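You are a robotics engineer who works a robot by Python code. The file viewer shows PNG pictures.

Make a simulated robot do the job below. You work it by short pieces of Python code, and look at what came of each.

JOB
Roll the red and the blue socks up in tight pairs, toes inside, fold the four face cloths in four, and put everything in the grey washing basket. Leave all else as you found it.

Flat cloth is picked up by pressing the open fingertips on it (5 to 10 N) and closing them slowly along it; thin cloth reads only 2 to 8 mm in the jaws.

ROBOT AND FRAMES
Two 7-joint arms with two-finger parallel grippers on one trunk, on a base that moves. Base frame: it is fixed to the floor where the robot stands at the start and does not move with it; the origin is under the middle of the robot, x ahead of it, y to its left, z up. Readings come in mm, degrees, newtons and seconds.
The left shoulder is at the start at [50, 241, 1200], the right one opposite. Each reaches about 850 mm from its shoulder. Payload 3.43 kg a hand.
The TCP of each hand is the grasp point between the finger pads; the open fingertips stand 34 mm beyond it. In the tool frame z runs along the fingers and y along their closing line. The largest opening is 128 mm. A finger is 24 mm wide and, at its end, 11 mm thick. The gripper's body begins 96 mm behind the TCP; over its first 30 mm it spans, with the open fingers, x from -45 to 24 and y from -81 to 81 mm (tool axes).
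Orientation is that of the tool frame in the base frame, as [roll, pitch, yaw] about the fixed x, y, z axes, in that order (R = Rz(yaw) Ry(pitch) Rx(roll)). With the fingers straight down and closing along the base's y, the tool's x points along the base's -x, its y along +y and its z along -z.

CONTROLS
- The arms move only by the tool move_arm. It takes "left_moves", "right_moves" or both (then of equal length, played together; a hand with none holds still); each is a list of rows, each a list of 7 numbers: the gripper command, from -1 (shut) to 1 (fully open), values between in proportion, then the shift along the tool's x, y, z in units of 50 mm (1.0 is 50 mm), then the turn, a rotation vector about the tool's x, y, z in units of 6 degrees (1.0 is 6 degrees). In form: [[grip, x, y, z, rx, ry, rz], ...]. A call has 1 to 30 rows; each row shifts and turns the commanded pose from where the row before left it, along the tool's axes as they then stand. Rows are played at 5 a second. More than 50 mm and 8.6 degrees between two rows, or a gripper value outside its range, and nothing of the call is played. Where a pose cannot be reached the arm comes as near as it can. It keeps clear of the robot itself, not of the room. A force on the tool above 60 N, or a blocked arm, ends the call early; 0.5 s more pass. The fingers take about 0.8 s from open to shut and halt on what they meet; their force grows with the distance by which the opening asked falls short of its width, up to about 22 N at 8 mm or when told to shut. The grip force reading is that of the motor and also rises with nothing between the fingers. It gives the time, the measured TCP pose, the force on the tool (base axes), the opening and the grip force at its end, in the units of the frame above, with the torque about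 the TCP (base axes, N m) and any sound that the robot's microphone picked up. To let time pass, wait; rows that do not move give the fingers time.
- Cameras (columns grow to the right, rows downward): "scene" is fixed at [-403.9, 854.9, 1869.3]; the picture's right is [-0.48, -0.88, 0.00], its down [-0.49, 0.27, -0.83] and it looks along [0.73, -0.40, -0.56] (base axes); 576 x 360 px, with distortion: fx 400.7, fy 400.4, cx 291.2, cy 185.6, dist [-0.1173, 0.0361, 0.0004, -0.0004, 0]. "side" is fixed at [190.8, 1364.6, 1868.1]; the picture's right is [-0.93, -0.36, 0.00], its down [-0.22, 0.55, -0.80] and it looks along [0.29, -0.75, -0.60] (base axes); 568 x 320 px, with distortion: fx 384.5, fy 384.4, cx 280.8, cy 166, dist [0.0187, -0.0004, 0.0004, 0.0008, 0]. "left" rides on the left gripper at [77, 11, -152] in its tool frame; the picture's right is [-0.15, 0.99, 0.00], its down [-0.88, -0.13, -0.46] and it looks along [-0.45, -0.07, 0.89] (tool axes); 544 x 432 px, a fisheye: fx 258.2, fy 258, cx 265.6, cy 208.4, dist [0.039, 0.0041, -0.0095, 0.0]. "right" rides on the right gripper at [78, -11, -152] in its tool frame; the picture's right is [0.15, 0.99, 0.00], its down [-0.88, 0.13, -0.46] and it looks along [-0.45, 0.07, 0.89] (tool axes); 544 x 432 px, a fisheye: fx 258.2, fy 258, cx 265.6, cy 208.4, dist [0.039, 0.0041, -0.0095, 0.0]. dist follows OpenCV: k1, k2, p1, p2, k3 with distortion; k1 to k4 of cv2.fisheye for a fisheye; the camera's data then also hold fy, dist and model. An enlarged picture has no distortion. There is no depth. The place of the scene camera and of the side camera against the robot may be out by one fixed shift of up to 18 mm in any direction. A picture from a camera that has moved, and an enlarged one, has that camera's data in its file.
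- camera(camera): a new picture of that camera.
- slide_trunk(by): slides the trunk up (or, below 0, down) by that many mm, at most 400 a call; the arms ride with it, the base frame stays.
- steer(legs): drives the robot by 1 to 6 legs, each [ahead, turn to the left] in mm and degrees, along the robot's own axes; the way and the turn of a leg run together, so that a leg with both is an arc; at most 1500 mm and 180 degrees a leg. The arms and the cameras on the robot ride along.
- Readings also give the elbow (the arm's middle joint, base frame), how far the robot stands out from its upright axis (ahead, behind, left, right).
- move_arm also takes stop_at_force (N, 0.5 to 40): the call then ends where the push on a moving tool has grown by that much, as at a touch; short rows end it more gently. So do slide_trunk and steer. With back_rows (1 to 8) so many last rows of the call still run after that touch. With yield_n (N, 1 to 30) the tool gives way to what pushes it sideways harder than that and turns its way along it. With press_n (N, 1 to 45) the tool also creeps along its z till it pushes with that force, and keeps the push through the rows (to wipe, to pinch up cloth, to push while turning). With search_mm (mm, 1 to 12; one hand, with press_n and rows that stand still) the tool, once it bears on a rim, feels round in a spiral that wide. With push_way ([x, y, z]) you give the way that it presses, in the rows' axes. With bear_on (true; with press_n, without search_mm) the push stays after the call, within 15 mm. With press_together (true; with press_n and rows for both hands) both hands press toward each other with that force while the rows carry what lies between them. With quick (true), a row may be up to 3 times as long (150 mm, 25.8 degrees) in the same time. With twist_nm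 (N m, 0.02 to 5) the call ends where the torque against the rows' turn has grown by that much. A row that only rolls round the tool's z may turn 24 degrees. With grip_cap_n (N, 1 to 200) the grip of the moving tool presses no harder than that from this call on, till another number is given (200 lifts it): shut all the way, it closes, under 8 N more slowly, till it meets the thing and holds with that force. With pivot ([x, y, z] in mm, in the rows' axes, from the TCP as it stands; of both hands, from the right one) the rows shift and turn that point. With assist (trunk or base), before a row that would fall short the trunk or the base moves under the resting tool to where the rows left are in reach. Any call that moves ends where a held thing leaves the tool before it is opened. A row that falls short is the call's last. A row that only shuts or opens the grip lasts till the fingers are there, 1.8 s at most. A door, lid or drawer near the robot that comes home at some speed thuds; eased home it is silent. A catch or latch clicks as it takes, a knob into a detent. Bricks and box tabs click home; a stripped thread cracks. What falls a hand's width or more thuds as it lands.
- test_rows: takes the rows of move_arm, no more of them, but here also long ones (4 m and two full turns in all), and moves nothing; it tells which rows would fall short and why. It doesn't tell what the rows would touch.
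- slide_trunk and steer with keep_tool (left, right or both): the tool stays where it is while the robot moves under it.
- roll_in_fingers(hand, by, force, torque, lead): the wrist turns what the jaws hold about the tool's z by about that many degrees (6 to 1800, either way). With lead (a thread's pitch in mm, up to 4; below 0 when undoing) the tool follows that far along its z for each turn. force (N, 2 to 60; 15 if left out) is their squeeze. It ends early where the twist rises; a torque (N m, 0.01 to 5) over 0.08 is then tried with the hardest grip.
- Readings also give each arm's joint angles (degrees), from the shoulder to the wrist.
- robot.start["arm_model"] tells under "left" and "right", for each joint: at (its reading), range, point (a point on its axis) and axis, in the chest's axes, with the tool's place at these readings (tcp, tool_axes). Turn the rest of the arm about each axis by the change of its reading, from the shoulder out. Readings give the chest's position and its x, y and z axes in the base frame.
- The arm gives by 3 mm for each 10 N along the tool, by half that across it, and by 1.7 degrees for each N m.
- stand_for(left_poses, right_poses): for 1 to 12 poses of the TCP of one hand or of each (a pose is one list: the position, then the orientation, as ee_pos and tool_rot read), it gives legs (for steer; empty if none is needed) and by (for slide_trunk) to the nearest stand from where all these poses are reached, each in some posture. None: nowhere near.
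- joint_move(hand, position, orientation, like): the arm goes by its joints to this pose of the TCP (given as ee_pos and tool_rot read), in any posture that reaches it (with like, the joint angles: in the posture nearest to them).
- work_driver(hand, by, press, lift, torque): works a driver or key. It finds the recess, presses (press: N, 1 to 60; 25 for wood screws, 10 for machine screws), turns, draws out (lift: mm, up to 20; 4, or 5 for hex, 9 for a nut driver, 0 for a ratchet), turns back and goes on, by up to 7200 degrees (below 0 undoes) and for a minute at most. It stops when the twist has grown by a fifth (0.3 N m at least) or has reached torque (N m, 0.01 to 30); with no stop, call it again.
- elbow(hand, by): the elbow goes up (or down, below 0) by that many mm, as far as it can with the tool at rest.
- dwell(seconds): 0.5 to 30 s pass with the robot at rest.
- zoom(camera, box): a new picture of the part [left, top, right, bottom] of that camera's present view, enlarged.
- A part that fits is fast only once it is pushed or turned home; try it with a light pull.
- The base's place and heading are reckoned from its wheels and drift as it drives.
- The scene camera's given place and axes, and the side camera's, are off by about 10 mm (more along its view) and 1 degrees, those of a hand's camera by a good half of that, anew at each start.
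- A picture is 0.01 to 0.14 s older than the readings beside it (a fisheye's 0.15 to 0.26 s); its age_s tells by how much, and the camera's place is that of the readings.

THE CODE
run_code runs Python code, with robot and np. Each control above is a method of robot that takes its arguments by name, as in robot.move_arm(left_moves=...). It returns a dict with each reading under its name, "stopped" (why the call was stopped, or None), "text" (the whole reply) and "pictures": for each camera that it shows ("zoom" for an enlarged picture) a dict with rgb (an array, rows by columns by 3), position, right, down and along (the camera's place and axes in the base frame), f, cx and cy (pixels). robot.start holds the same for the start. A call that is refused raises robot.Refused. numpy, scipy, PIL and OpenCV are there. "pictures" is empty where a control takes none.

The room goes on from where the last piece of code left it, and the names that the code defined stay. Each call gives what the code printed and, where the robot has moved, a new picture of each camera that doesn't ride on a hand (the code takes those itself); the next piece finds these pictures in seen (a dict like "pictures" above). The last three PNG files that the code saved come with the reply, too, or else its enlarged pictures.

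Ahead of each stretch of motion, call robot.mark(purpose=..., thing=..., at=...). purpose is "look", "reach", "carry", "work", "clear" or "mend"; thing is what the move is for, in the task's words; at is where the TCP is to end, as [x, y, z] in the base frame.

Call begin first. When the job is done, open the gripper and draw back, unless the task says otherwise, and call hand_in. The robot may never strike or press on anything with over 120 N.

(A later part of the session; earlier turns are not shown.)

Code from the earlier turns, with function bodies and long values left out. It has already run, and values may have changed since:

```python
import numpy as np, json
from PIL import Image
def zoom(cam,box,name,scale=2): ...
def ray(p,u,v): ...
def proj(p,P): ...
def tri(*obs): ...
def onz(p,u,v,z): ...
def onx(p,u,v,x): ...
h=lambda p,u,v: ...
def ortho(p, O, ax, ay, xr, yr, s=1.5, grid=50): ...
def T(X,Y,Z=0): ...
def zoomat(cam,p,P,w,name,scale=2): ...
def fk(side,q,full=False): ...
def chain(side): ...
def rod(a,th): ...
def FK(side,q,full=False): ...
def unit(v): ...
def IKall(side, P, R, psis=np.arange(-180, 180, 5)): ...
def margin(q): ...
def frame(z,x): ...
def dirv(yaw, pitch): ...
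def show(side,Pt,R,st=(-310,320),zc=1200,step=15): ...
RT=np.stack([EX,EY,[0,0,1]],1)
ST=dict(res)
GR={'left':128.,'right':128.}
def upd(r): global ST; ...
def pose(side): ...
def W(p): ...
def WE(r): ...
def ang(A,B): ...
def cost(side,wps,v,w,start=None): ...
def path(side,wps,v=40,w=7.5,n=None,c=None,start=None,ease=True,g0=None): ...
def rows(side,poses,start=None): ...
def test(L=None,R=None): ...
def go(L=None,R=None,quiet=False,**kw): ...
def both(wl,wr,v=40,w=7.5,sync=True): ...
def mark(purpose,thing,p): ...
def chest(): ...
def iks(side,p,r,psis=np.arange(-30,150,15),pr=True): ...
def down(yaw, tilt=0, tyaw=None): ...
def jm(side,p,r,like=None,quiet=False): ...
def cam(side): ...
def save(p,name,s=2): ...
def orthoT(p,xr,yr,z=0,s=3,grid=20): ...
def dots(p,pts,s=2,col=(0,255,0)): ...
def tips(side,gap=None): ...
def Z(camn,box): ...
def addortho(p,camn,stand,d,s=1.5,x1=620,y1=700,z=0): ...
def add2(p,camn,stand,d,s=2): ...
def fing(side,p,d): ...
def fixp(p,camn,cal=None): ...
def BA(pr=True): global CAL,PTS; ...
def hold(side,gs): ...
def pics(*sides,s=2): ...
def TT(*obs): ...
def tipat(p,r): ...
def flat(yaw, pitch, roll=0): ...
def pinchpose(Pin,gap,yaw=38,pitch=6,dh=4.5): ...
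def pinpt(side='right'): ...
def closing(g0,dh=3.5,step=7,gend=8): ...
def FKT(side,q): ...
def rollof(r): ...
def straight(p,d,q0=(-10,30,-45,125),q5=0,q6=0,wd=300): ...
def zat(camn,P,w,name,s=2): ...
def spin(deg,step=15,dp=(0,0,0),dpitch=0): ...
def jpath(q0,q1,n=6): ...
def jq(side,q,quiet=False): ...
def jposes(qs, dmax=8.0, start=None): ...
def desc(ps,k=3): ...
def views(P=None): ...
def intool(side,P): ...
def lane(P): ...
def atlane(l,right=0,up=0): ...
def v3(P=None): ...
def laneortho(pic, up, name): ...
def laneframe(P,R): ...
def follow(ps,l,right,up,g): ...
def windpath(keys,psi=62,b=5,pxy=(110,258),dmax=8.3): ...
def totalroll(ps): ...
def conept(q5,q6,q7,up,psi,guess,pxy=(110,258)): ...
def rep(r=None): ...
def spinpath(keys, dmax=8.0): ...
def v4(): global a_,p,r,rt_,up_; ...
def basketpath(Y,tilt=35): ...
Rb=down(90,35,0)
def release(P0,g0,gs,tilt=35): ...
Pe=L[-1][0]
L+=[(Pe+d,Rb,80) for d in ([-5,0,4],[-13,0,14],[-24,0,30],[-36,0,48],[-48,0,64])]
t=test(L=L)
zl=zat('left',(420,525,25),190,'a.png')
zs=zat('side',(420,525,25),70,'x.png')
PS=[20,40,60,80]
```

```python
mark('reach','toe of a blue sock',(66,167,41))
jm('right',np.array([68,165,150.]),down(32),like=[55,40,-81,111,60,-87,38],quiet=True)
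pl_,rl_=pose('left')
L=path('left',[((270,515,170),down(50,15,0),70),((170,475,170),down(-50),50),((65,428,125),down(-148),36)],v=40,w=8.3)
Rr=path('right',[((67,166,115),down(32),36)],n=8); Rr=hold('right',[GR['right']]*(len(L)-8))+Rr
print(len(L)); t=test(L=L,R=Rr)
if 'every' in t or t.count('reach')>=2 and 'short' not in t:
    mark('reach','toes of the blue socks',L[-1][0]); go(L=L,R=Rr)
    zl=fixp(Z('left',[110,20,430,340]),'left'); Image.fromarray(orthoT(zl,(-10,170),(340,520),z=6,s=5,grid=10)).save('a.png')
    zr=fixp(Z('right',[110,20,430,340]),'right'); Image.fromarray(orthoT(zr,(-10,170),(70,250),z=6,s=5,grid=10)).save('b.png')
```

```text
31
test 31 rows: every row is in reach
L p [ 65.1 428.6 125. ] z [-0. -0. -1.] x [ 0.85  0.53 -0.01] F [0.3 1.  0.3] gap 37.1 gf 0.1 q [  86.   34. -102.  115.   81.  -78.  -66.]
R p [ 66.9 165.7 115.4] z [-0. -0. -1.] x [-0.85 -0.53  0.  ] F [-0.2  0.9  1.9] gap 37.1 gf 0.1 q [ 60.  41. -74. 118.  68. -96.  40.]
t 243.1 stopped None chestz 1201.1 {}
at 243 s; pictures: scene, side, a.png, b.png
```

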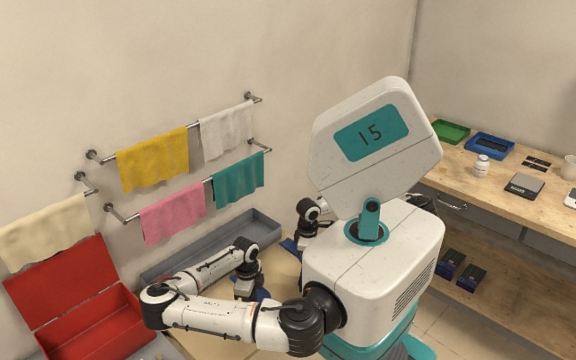

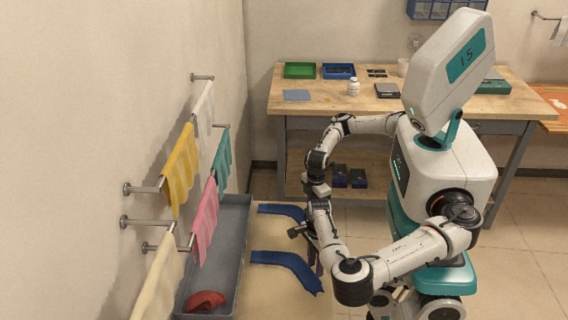

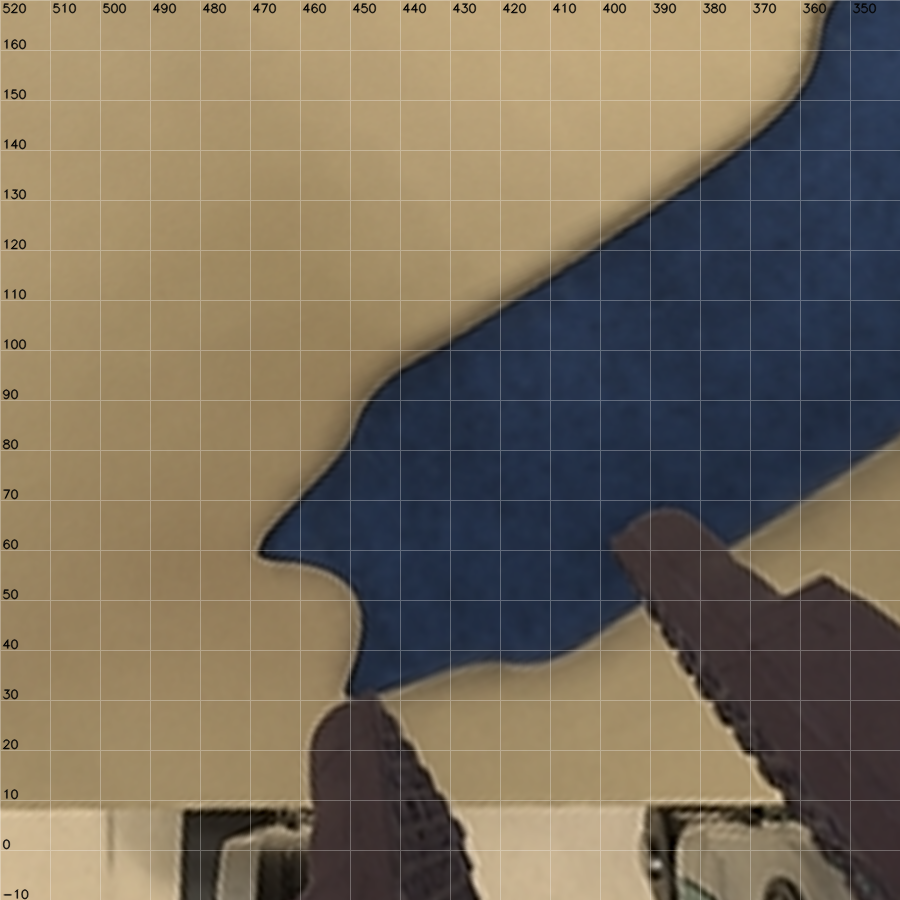

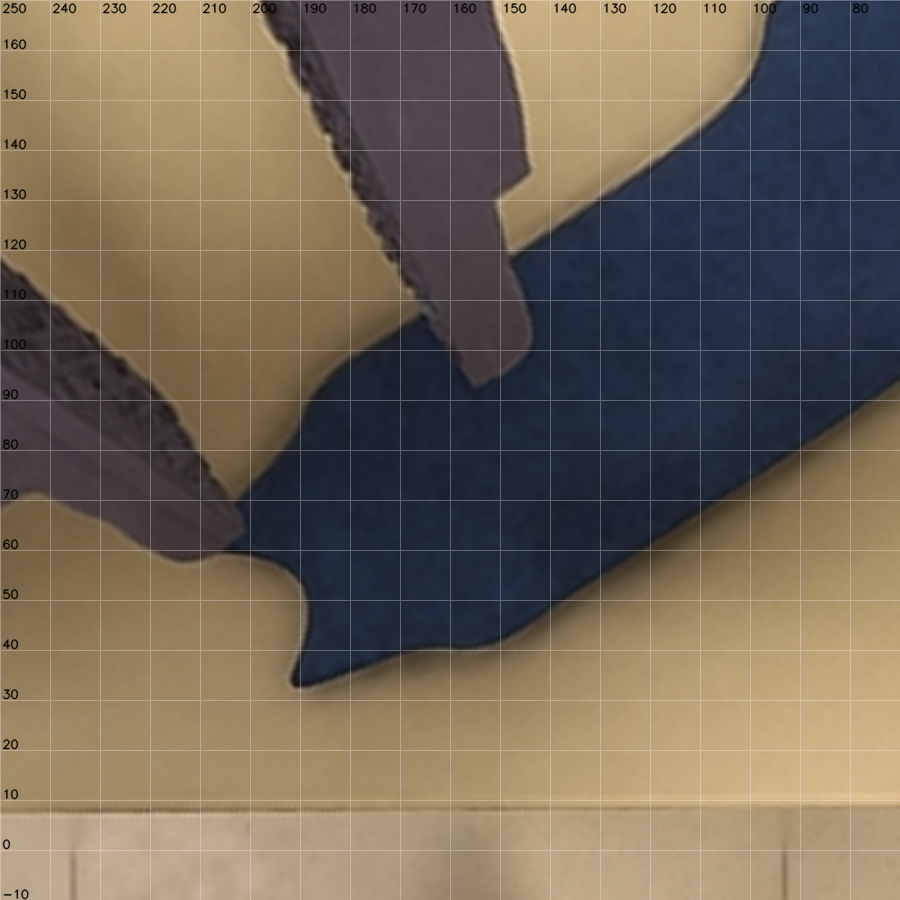

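```python
PL=np.array([65,428,42.]); PR=np.array([66.3,168.5,42.])
L,Rr=both([(PL,down(-148),36)],[(PR,down(32),36)],v=22)
mark('reach','toes of the blue socks',PL); go(L=L,R=Rr,quiet=True)
gs=[36,36,36,30,24,18,12,0,0,0,0]
go(L=hold('left',gs),R=hold('right',gs),press_n=7)
save(Z('left',[180,110,370,300]),'a.png'); save(Z('right',[180,110,370,300]),'b.png')
```

```text
L p [ 65.6 426.4  41.2] z [ 0. -0. -1.] x [0.85 0.52 0.  ] F [2.  1.4 6.4] gap 4.1 gf 6.1 q [  78.   31. -108.  108.   72.  -70.  -67.]
R p [ 66.6 169.2  41.2] z [ 0. -0. -1.] x [-0.85 -0.53 -0.  ] F [-1.  -1.7  8.7] gap 4.1 gf 5.5 q [ 53.  39. -78. 111.  59. -88.  37.]
t 252.9 stopped None chestz 1200.9 {}
at 253 s; pictures: scene, side, a.png, b.png
```

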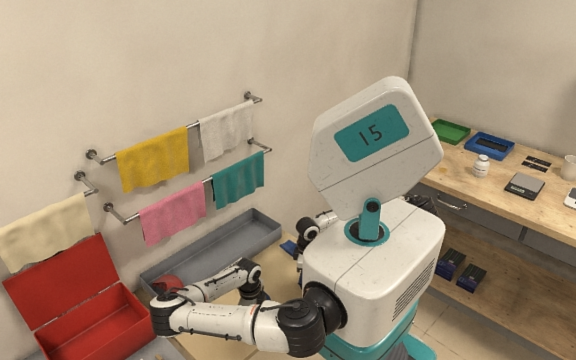

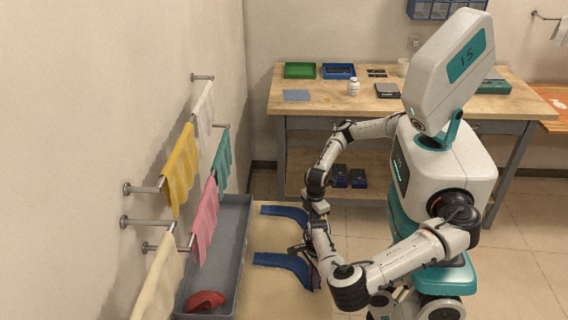

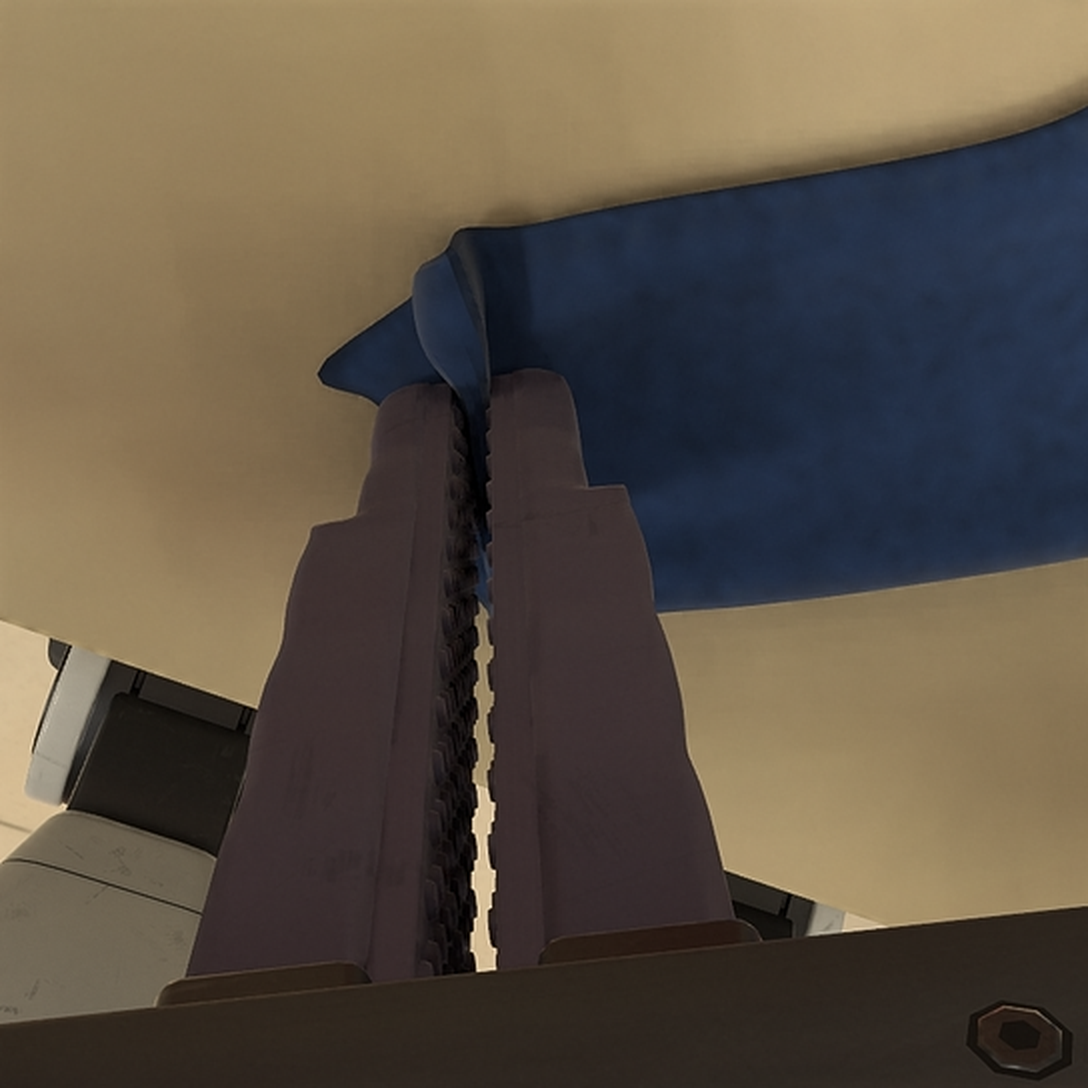

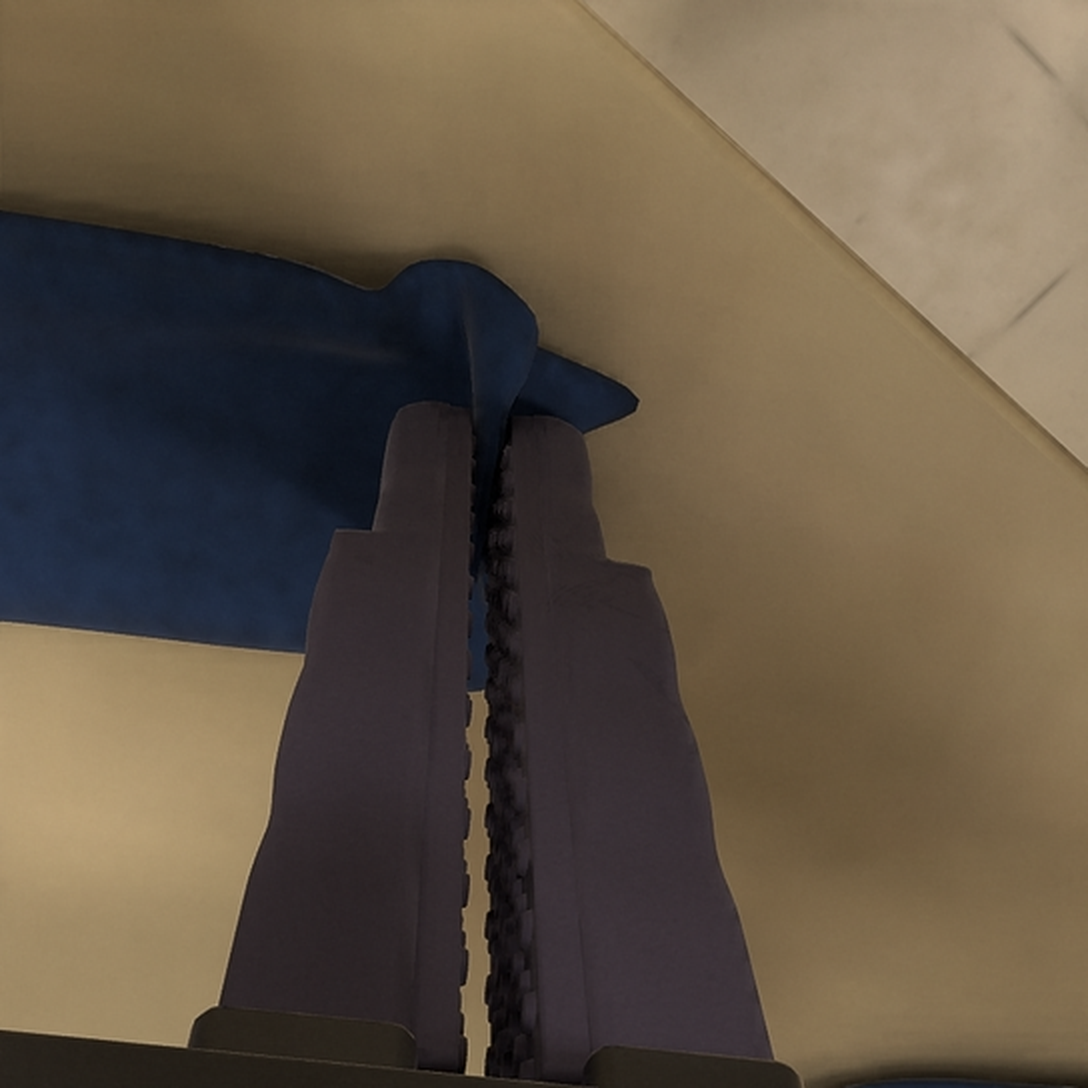

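```python
fS=dirv(51,0); Hs=np.array([35,299,0.]); Cs=Hs+37*fS
wl=[((100,422,160),down(-122,6,0),0),((185,435,285),down(-70,14,10),0),((185,468,195),down(-42,10,30),0),((142,430,130),down(-39,5,50),0),(Cs+28*fS+[0,0,62],down(-39),0),(Cs+[0,0,50],down(-39),0)]
L=path('left',wl,v=30,w=7.5)
Rr=path('right',[((95,140,160),down(50,6,0),0),((165,150,290),down(85,16,10),0)],n=len(L))
t=test(L=L,R=Rr)
if 'every' in t:
    mark('carry','blue socks',Cs+[0,0,42]); go(L=L,R=Rr)
    zl=fixp(Z('left',[110,40,430,360]),'left'); save(zl,'a.png'); Image.fromarray(orthoT(zl,(-10,230),(260,520),z=6,s=4,grid=10)).save('b.png')
    zat('right',(90,370,10),160,'c.png')
```

```text
test 24 rows: every row is in reach
L p [ 57.6 329.3  46.5] z [ 0.  0. -1.] x [-0.78  0.63 -0.  ] F [ 0.4  1.2 -0.3] gap 3.7 gf 5.1 q [  73.   15. -102.  100.   70.  -78.   49.]
R p [165.3 149.4 287.6] z [ 0.27  0.05 -0.96] x [-0.08 -0.99 -0.07] F [-0.6  0.9  1.7] gap 3.7 gf 4.7 q [  80.   42.  -65.  113.   76. -101.  -19.]
t 258.2 stopped None chestz 1201.4 {}
at 259 s; pictures: scene, side, a.png, b.png, c.png
```

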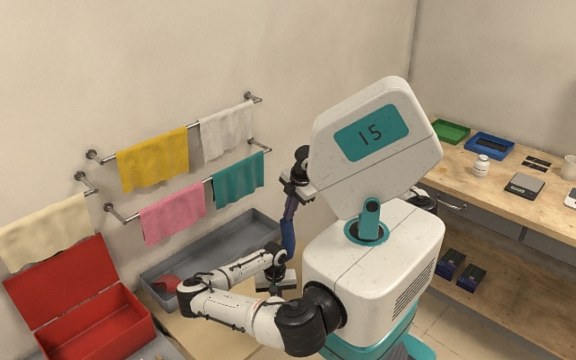

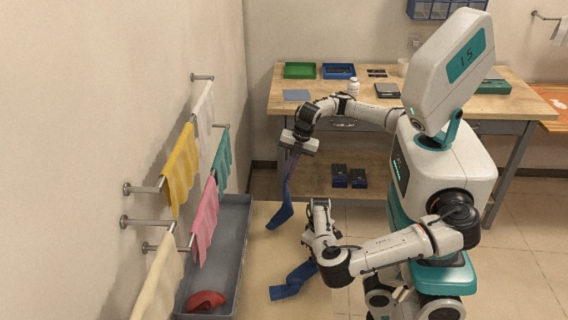

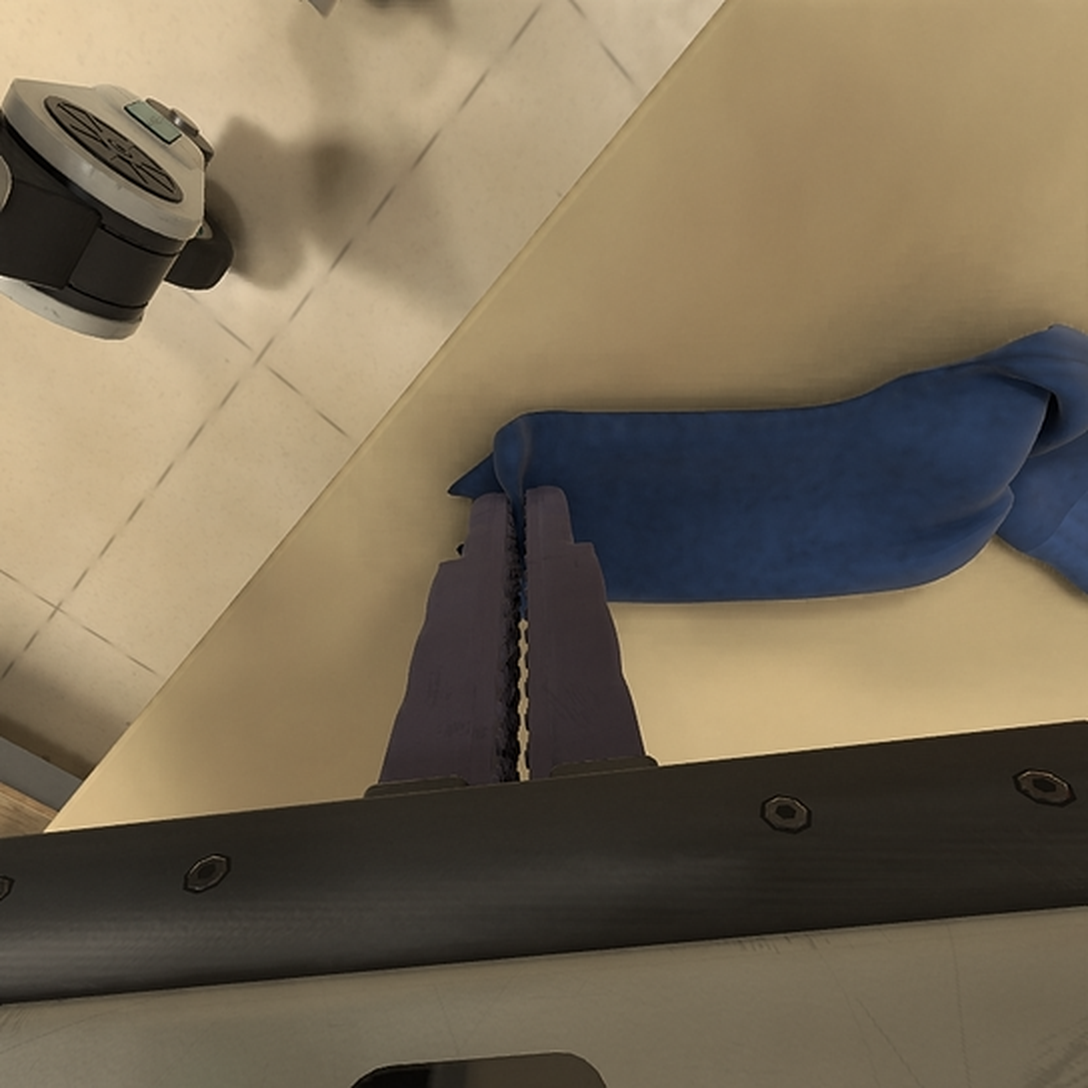

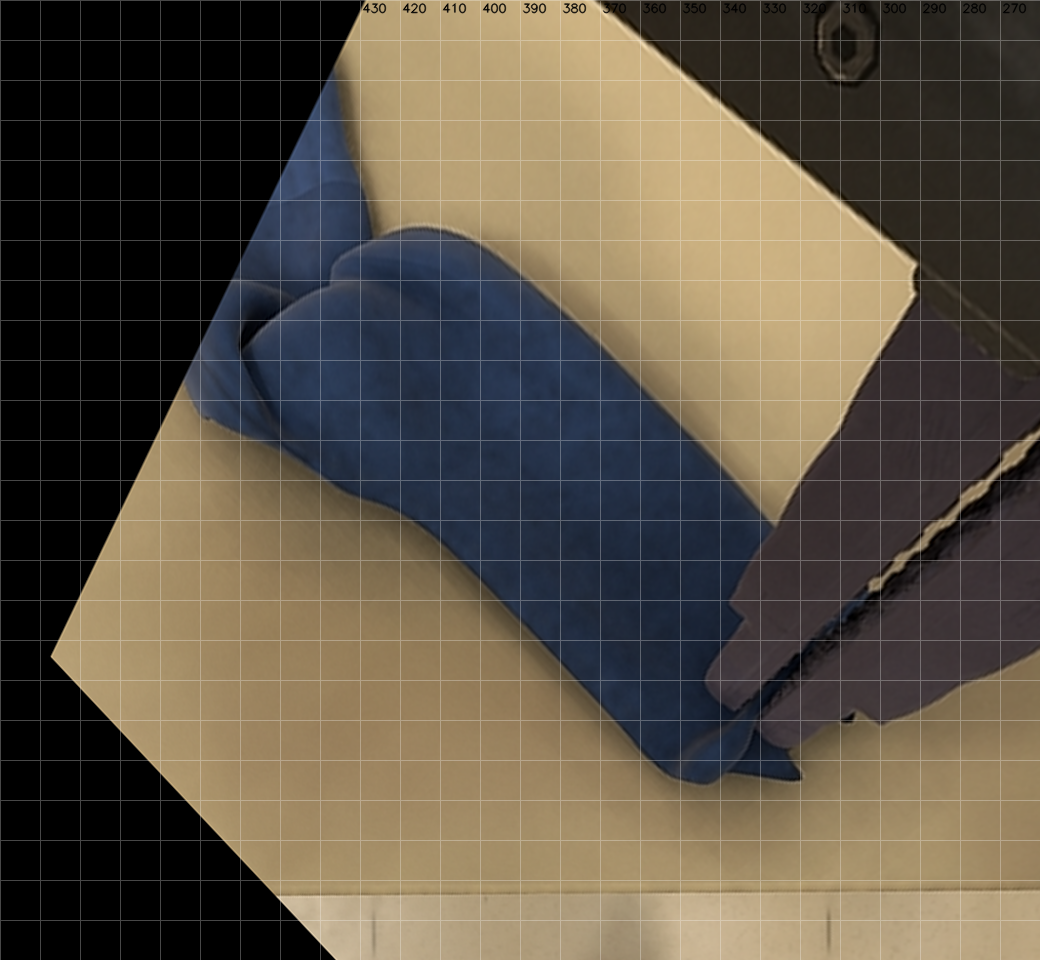

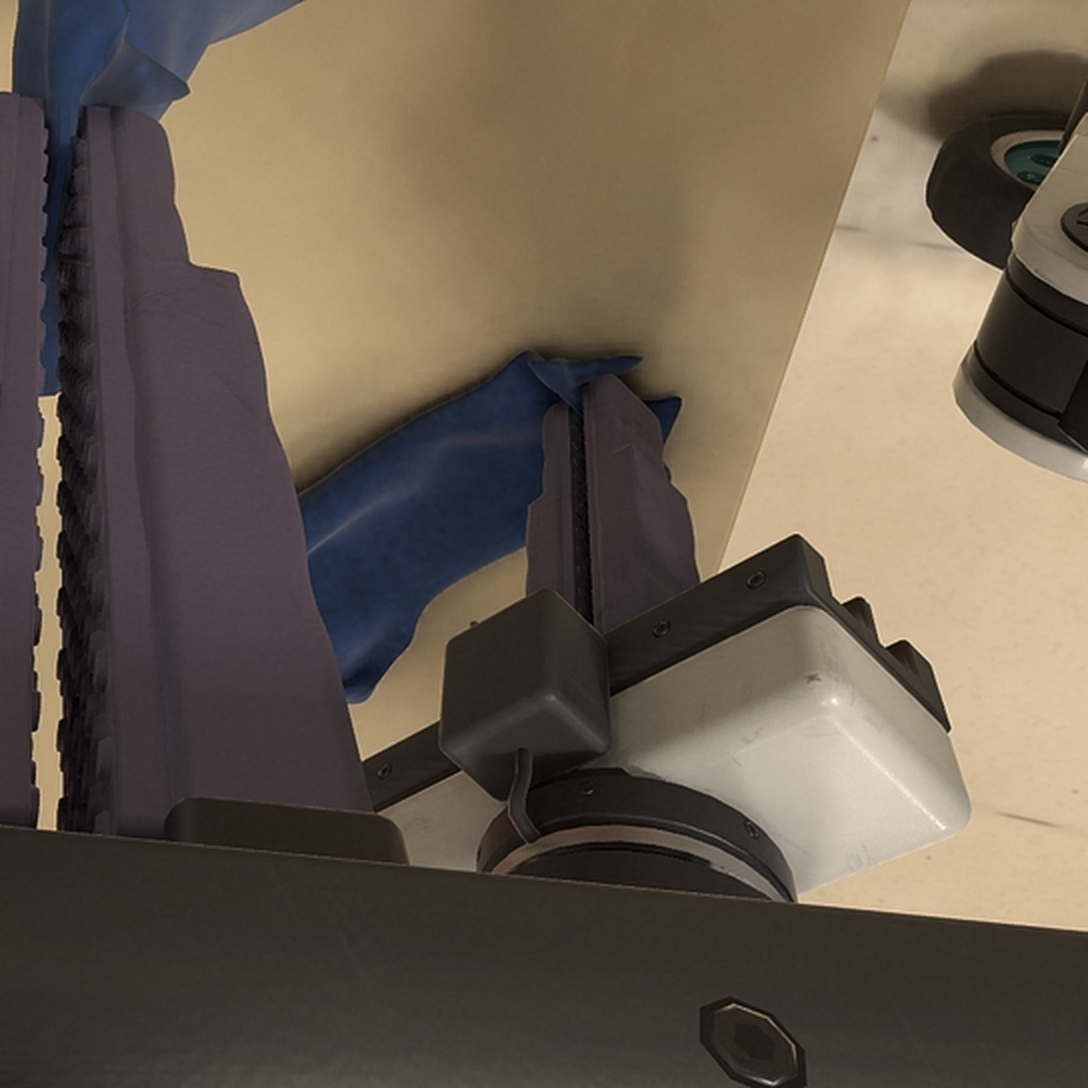

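```python
P0=np.array([57.6,329.3,41.8]); Rv=down(-39)
mark('clear','blue sock',P0+[-6,-8,60])
L=[(P0+[0,0,1.5],Rv,0),(P0,Rv,0)]+[(P0-fS*(g-4)*0.3,Rv,g) for g in (12,20,28,36,38)]
Pe=L[-1][0]; L+=[(Pe,Rv,38),(Pe+[0,0,8],Rv,38),(Pe+[0,3,25],Rv,42),(Pe+[0,15,55],Rv,48),(Pe+[0,35,85],Rv,48)]
go(L=L)
zl=fixp(Z('left',[110,40,430,360]),'left'); save(zl,'a.png'); Image.fromarray(orthoT(zl,(-10,190),(260,470),z=6,s=5,grid=10)).save('b.png')
```

```text
L p [ 51.9 355.7 127.2] z [-0. -0. -1.] x [-0.78  0.63  0.  ] F [-0.5  0.1 -0.4] gap 47.9 gf 0.0 q [ 81.  21. -96. 110.  79. -84.  51.]
R p [165.5 148.6 287.5] z [ 0.27  0.05 -0.96] x [-0.09 -0.99 -0.07] F [ 1.3  0.7 -0.5] gap 3.7 gf 5.0 q [  82.   43.  -67.  113.   77. -100.  -19.]
t 261.8 stopped None chestz 1199.3 {}
at 262 s; pictures: scene, side, a.png, b.png
```

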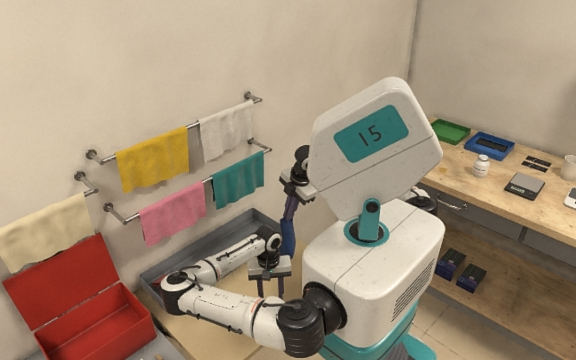

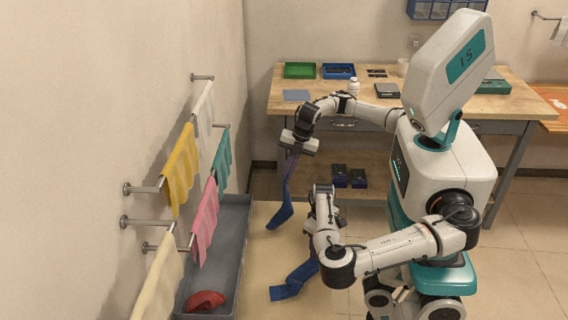

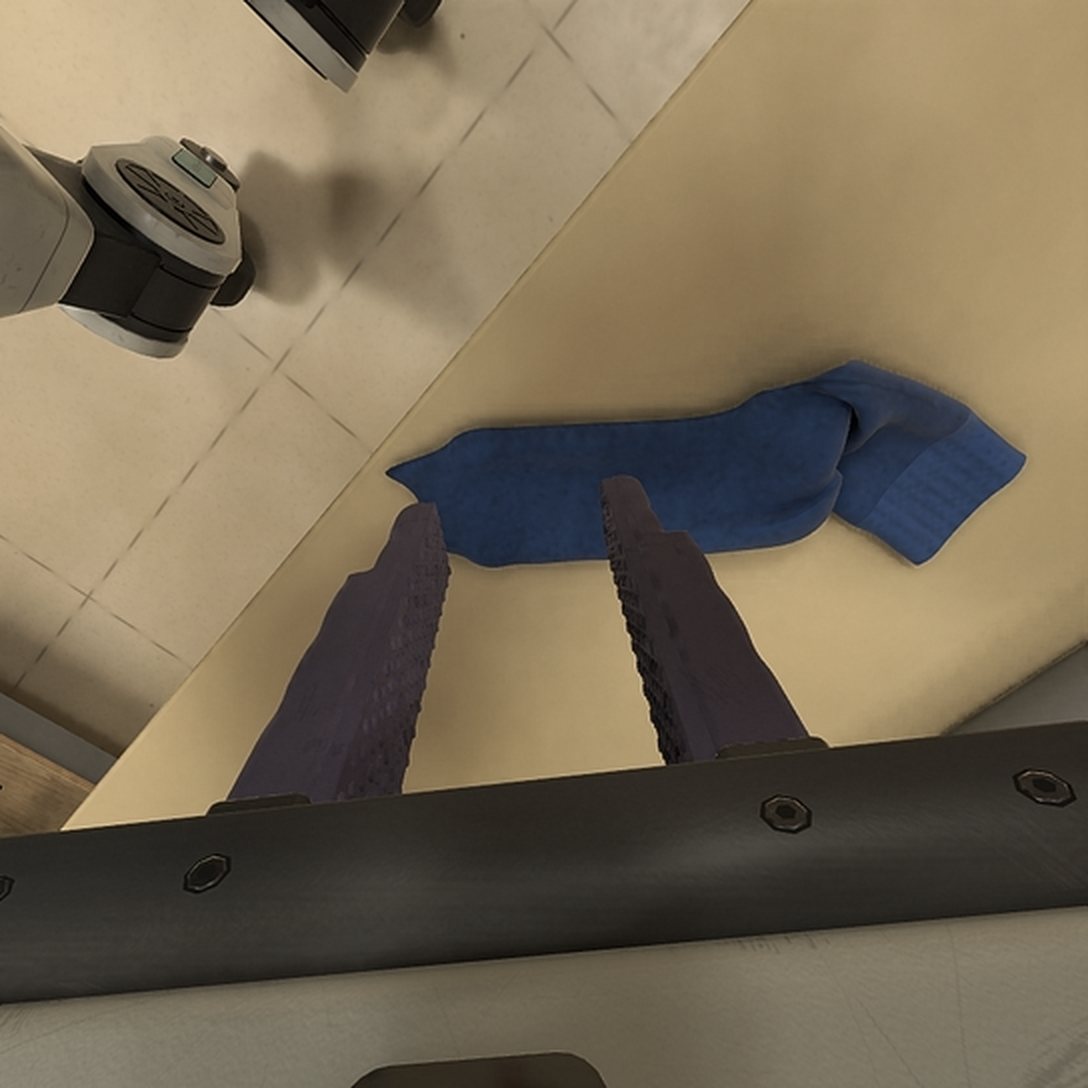

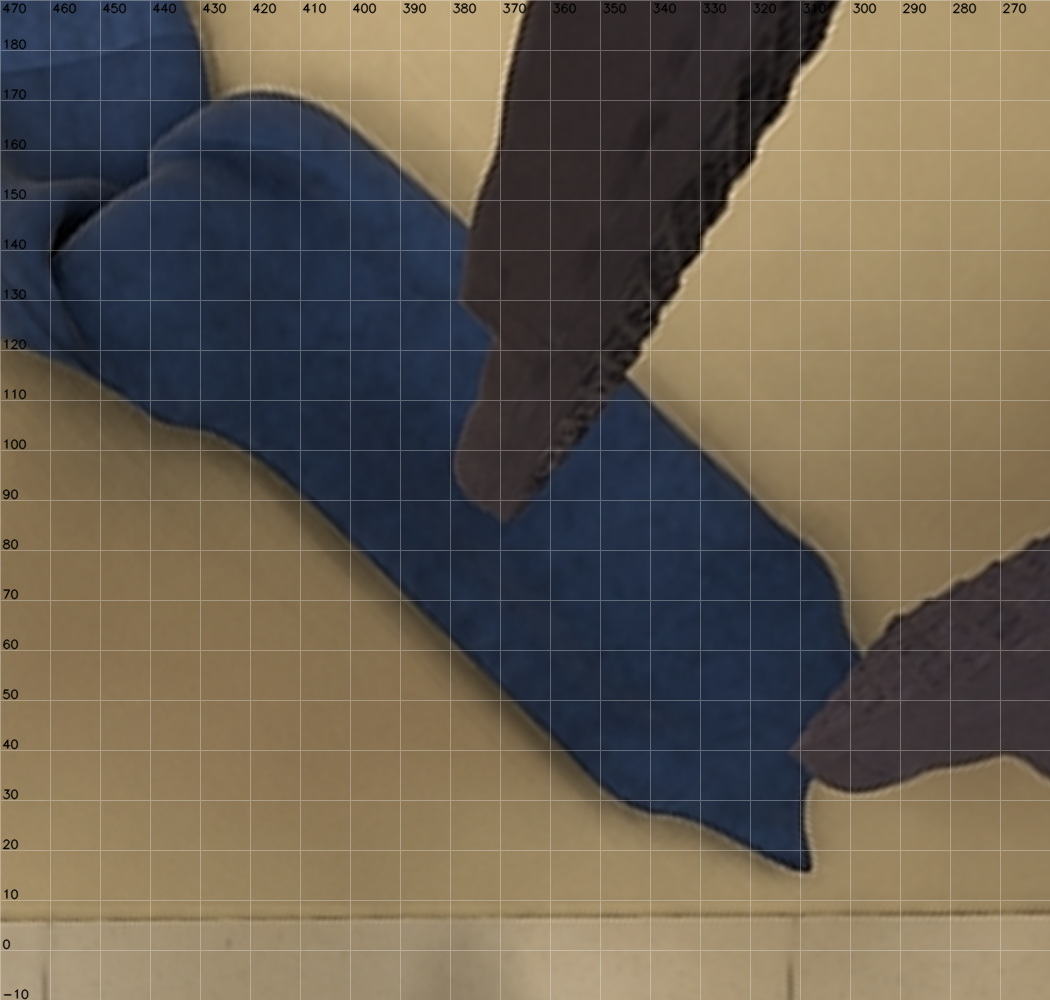

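```python
def corners(P,R,g=50):
    pts=[(x,y,34) for x in(-12,12) for y in(-g/2-11,g/2+11)]+[(x,y,z) for x in(-23,24) for y in(-75,75) for z in(-96,-160)]+[(-45,y,z) for y in(-20,20) for z in(-96,-135)]+[(100,y,z) for y in(-32,32) for z in(-135,-175)]
    return np.array([P+R@np.array(q) for q in pts])
def jcheck(side,q1,n=10):
    q0=np.array(ST[side+'_joint angles'])
    for t in np.linspace(0,1,n+1):
        P,R_,pts=FKT(side,q0+(np.array(q1)-q0)*t); c=corners(P,R_)
        print(round(t,1),P.round(),'minZ',c[:,2].min().round(),'maxX',c[:,0].max().round(),'minY',c[:,1].min().round(),'elb',pts[3].round())
Pw=np.array([10,425,140.]); Rw=flat(-48,16)
so=iks('left',Pw,Rw,[10,20,30,40,50])
qw=[q for ps,q,E in so if q[4]>60 and ps==20][0]; jcheck('left',qw)
fS=dirv(47,0); Ct=np.array([28,296.8,0])+(8+37+10)*fS
wr=[((190,300,300),down(115,22,30),0),((205,430,250),down(137,25,45),0),((175,445,175),down(137,18,47),0),(Ct+80*fS+[0,0,118],down(137,8,47),0),(Ct+24*fS+[0,0,66],down(137),0),(Ct+[0,0,51],down(137),0)]
Rr=path('right',wr,v=30); test(R=Rr)
```

```text
left [ 10. 425. 140.]
    10 [-39.   5.   6. 135.  73. -53. 110.] elb [-442.  585.  193.] m 9
    10 [ -39.    5.    6.  135. -107.   53.  -70.] elb [-442.  585.  193.] m 9
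    20 [-40.  14.   2. 135.  74. -44. 114.] elb [-440.  632.  202.] m 9
    20 [ -40.   14.    2.  135. -106.   44.  -66.] elb [-440.  632.  202.] m 9
    30 [-40.  23.  -2. 135.  74. -35. 118.] elb [-430.  678.  213.] m 9
    30 [ -40.   23.   -2.  135. -106.   35.  -62.] elb [-430.  678.  213.] m 9
    40 [-39.  32.  -7. 135.  73. -26. 123.] elb [-414.  720.  228.] m 9
    40 [ -39.   32.   -7.  135. -107.   26.  -57.] elb [-414.  720.  228.] m 9
    50 [-38.  41. -12. 135.  69. -17. 131.] elb [-390.  758.  245.] m 9
    50 [ -38.   41.  -12.  135. -111.   17.  -49.] elb [-390.  758.  245.] m 9
0.0 [ 52. 356. 127.] minZ 93.0 maxX 118.0 minY 283.0 elb [ 30. 654. 396.]
0.1 [ -0. 294. 127.] minZ 84.0 maxX 81.0 minY 244.0 elb [ 16. 650. 339.]
0.2 [-40. 245. 145.] minZ 97.0 maxX 47.0 minY 196.0 elb [ -9. 646. 285.]
0.3 [-62. 211. 174.] minZ 124.0 maxX 24.0 minY 160.0 elb [-46. 643. 238.]
0.4 [-65. 194. 205.] minZ 155.0 maxX 21.0 minY 144.0 elb [-91. 641. 198.]
0.5 [-51. 195. 228.] minZ 182.0 maxX 37.0 minY 149.0 elb [-144.  639.  168.]
0.6 [-27. 213. 237.] minZ 188.0 maxX 50.0 minY 172.0 elb [-202.  637.  150.]
0.7 [ -2. 247. 230.] minZ 182.0 maxX 61.0 minY 210.0 elb [-263.  635.  144.]
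0.8 [ 17. 296. 208.] minZ 169.0 maxX 64.0 minY 252.0 elb [-325.  634.  150.]
0.9 [ 22. 357. 175.] minZ 144.0 maxX 71.0 minY 308.0 elb [-385.  633.  170.]
1.0 [ 10. 425. 140.] minZ 119.0 maxX 61.0 minY 374.0 elb [-440.  632.  202.]
test 21 rows: right hand would fall short: row 14, 15, 16, 17, 18, 19, 20, 21 (row 14: the arm would meet the other arm; short by 9.0 mm and 1.0 degrees; no clear posture reaches the last pose from here; it does with the base -100.0 mm ahead and 0.0 to the left; it does with the tool turned by [27.0, -13.0, 0.0] degrees about the base axes; with assist the robot looks for a place from which the rows are in reach)
at 262 s; pictures: scene, side
```

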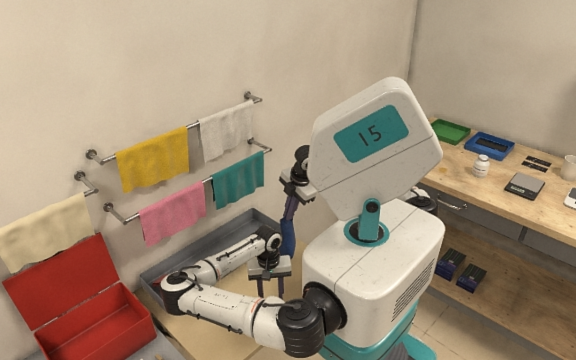

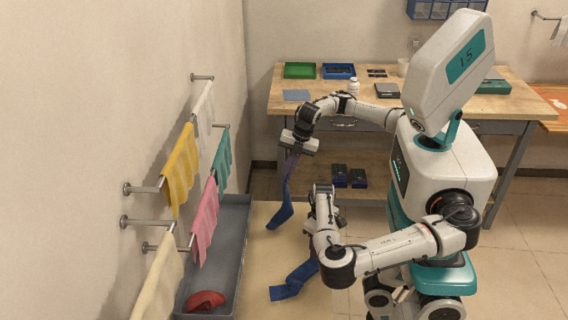

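```python
mark('reach','toes of both blue socks',(50,365,22))
try:
    jm('left',Pw,Rw,like=qw)
    Rr=path('right',wr,v=30); t=test(R=Rr)
except robot.Refused as e: print('refused',e)
```

```text
L p [  9.9 425.7 139.9] z [ 0.64 -0.72 -0.27] x [ 0.18 -0.2   0.96] F [-4.1  1.1  1.7] gap 47.9 gf 0.1 q [-40.  15.   2. 135.  75. -43. 114.]
R p [165.3 148.9 287.3] z [ 0.27  0.05 -0.96] x [-0.09 -0.99 -0.07] F [-0.6 -0.2  1.4] gap 3.7 gf 5.1 q [  82.   43.  -67.  113.   77. -100.  -19.]
t 266.4 stopped None chestz 1201.2 {}
test 21 rows: every row is in reach
at 266 s; pictures: scene, side
```

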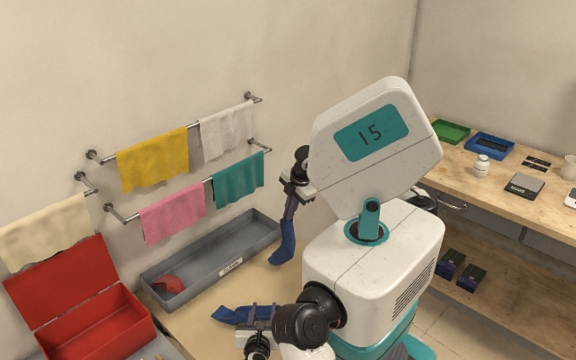

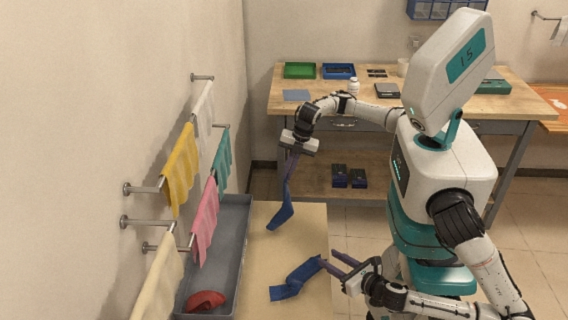

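```python
wr=[((190,300,320),down(115,24,30),0),((200,425,300),down(135,28,45),0),((185,445,200),down(137,20,47),0),(Ct+90*fS+[0,0,135],down(137,10,47),0),(Ct+26*fS+[0,0,72],down(137),0),(Ct+[0,0,52],down(137),0)]
Rr=path('right',wr,v=28); t=test(R=Rr)
if 'every' in t:
    mark('carry','blue sock onto the other blue sock',Ct+[0,0,45]); go(R=Rr)
    zr=fixp(Z('right',[110,40,430,360]),'right'); Image.fromarray(orthoT(zr,(-10,190),(260,470),z=9,s=5,grid=10)).save('b.png')
    zat('left',(70,345,10),150,'a.png')
```

```text
test 23 rows: every row is in reach
L p [ 10.  425.4 139.9] z [ 0.64 -0.72 -0.27] x [ 0.18 -0.2   0.96] F [-4.3  1.2  2. ] gap 47.9 gf 0.1 q [-40.  15.   2. 135.  74. -44. 114.]
R p [ 64.  336.4  52. ] z [-0. -0. -1.] x [ 0.73 -0.68 -0.  ] F [0.8 0.7 1.6] gap 3.7 gf 5.1 q [ 66.  10. -92.  94.  66. -86. -52.]
t 271.4 stopped None chestz 1200.2 {}
at 271 s; pictures: scene, side, b.png, a.png
```

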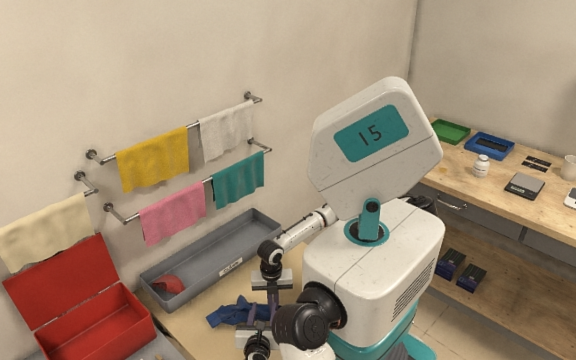

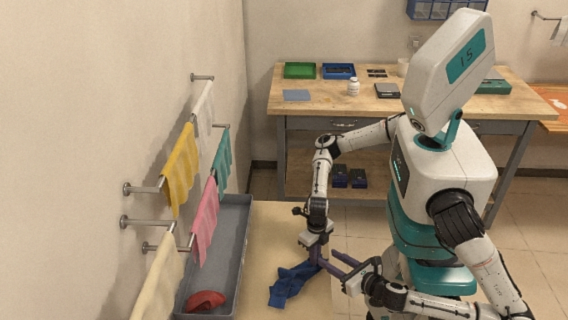

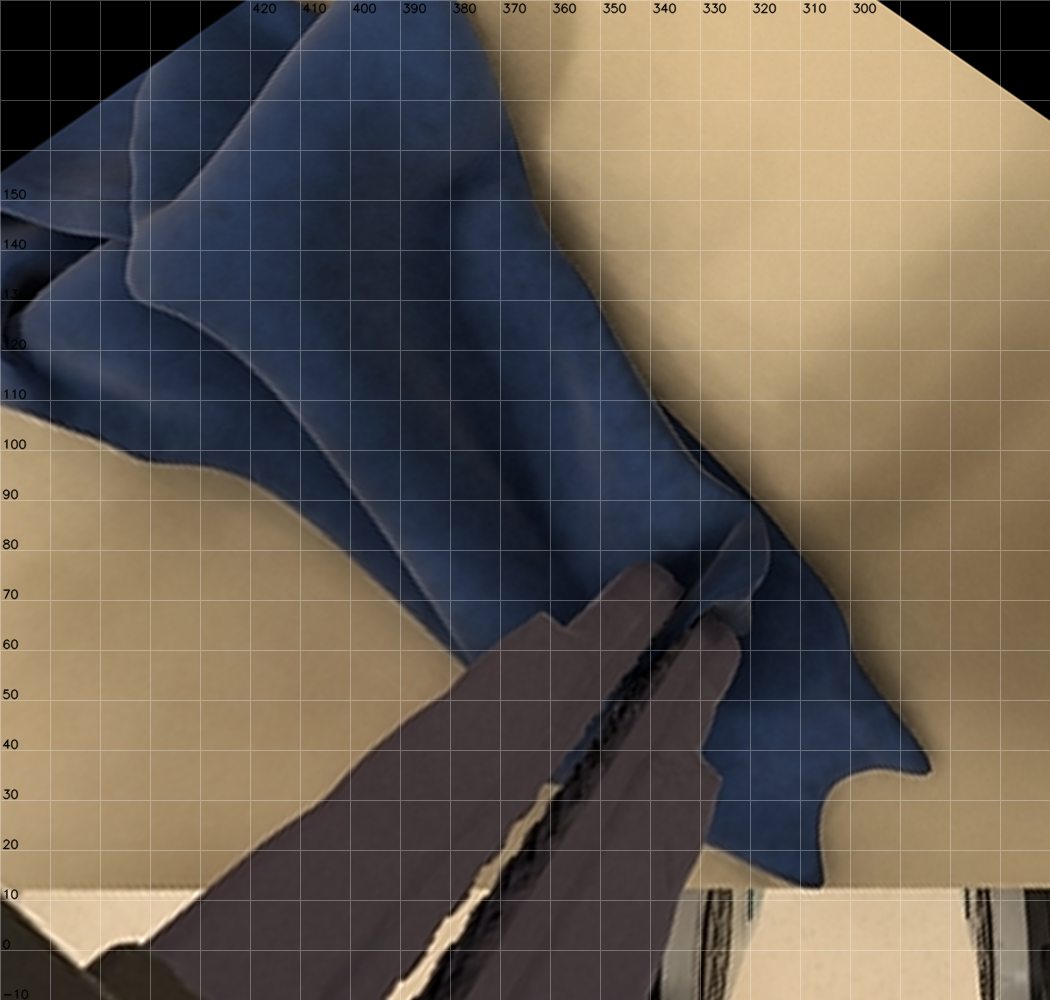

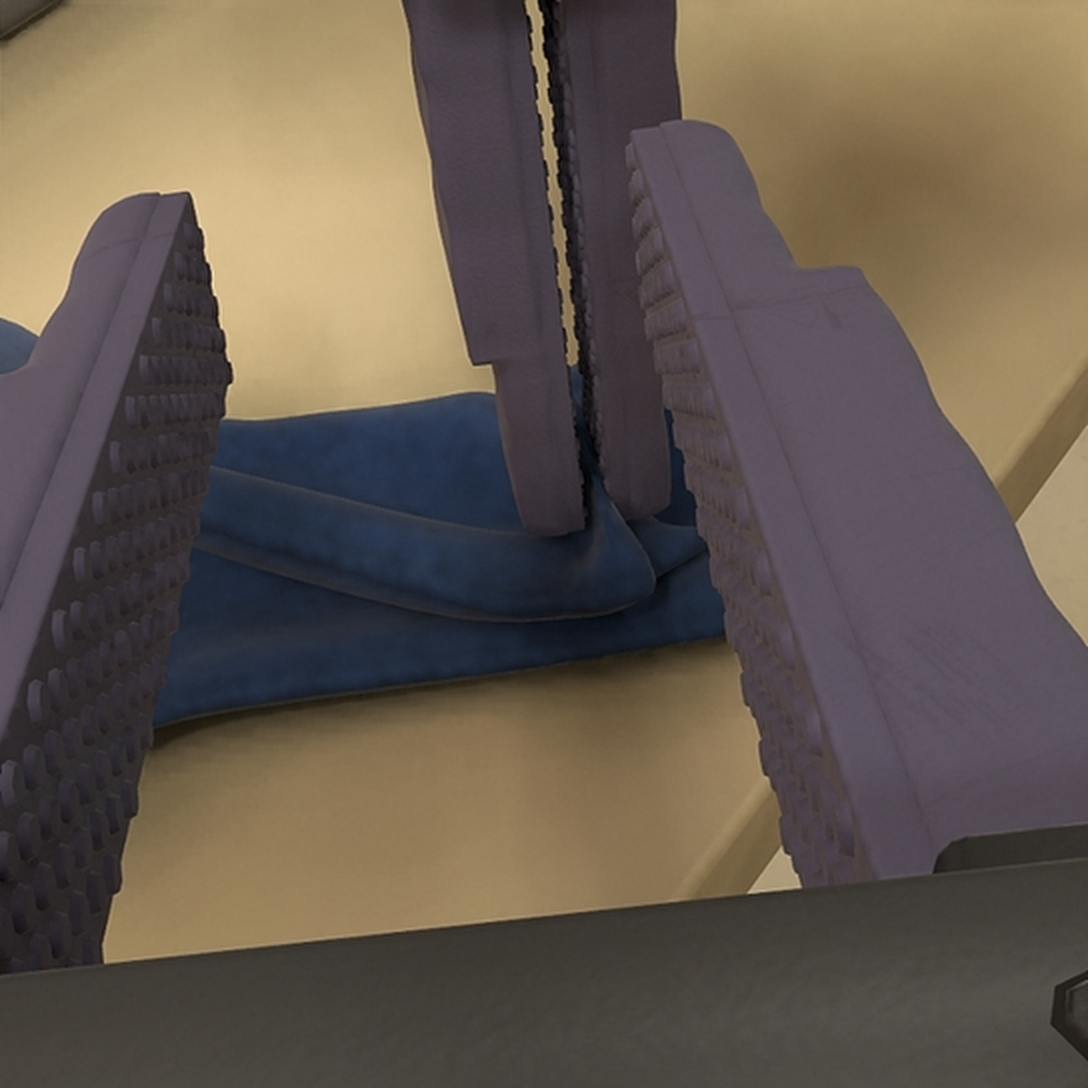

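```python
P0=np.array([60.3,339.8,44.8]); Rv=down(137)
Rr=[(P0+[1.5,-1.5,4],Rv,0),(P0,Rv,0)]+[(P0-fS*(g-4)*0.3,Rv,g) for g in (12,20,28,36,38)]
Pe=Rr[-1][0]; Rr+=[(Pe,Rv,38),(Pe+[0,0,8],Rv,38),(Pe+[2,-2,25],Rv,42)]
Rr+=path('right',[(Pe+[20,-30,90],down(137,5,70),70),((135,215,200),down(140,25,110),96)],start=Rr[-1][:2],g0=42,v=32)
t=test(R=Rr)
if 'every' in t:
    mark('clear','blue sock',Rr[-1][0]); go(R=Rr)
    zr=zat('right',(70,345,8),130,'a.png'); Image.fromarray(orthoT(zr,(-10,190),(260,470),z=8,s=5,grid=10)).save('b.png')
    zl=zat('left',(70,345,8),170,'x.png'); Image.fromarray(orthoT(zl,(-10,190),(260,470),z=8,s=5,grid=10)).save('c.png'); save(zr,'a.png')
```

```text
test 18 rows: every row is in reach
L p [ 10.1 425.5 139.9] z [ 0.64 -0.72 -0.27] x [ 0.18 -0.2   0.96] F [-4.2  1.4  1.9] gap 47.9 gf 0.1 q [-40.  15.   2. 135.  75. -43. 114.]
R p [135.1 214.8 200. ] z [-0.15  0.4  -0.9 ] x [ 0.74 -0.56 -0.37] F [0.3 0.2 0.2] gap 95.5 gf 0.1 q [ 70.  40. -69.  98.  97. -85. -85.]
t 275.5 stopped None chestz 1201.2 {}
at 275 s; pictures: scene, side, x.png, c.png, a.png
```

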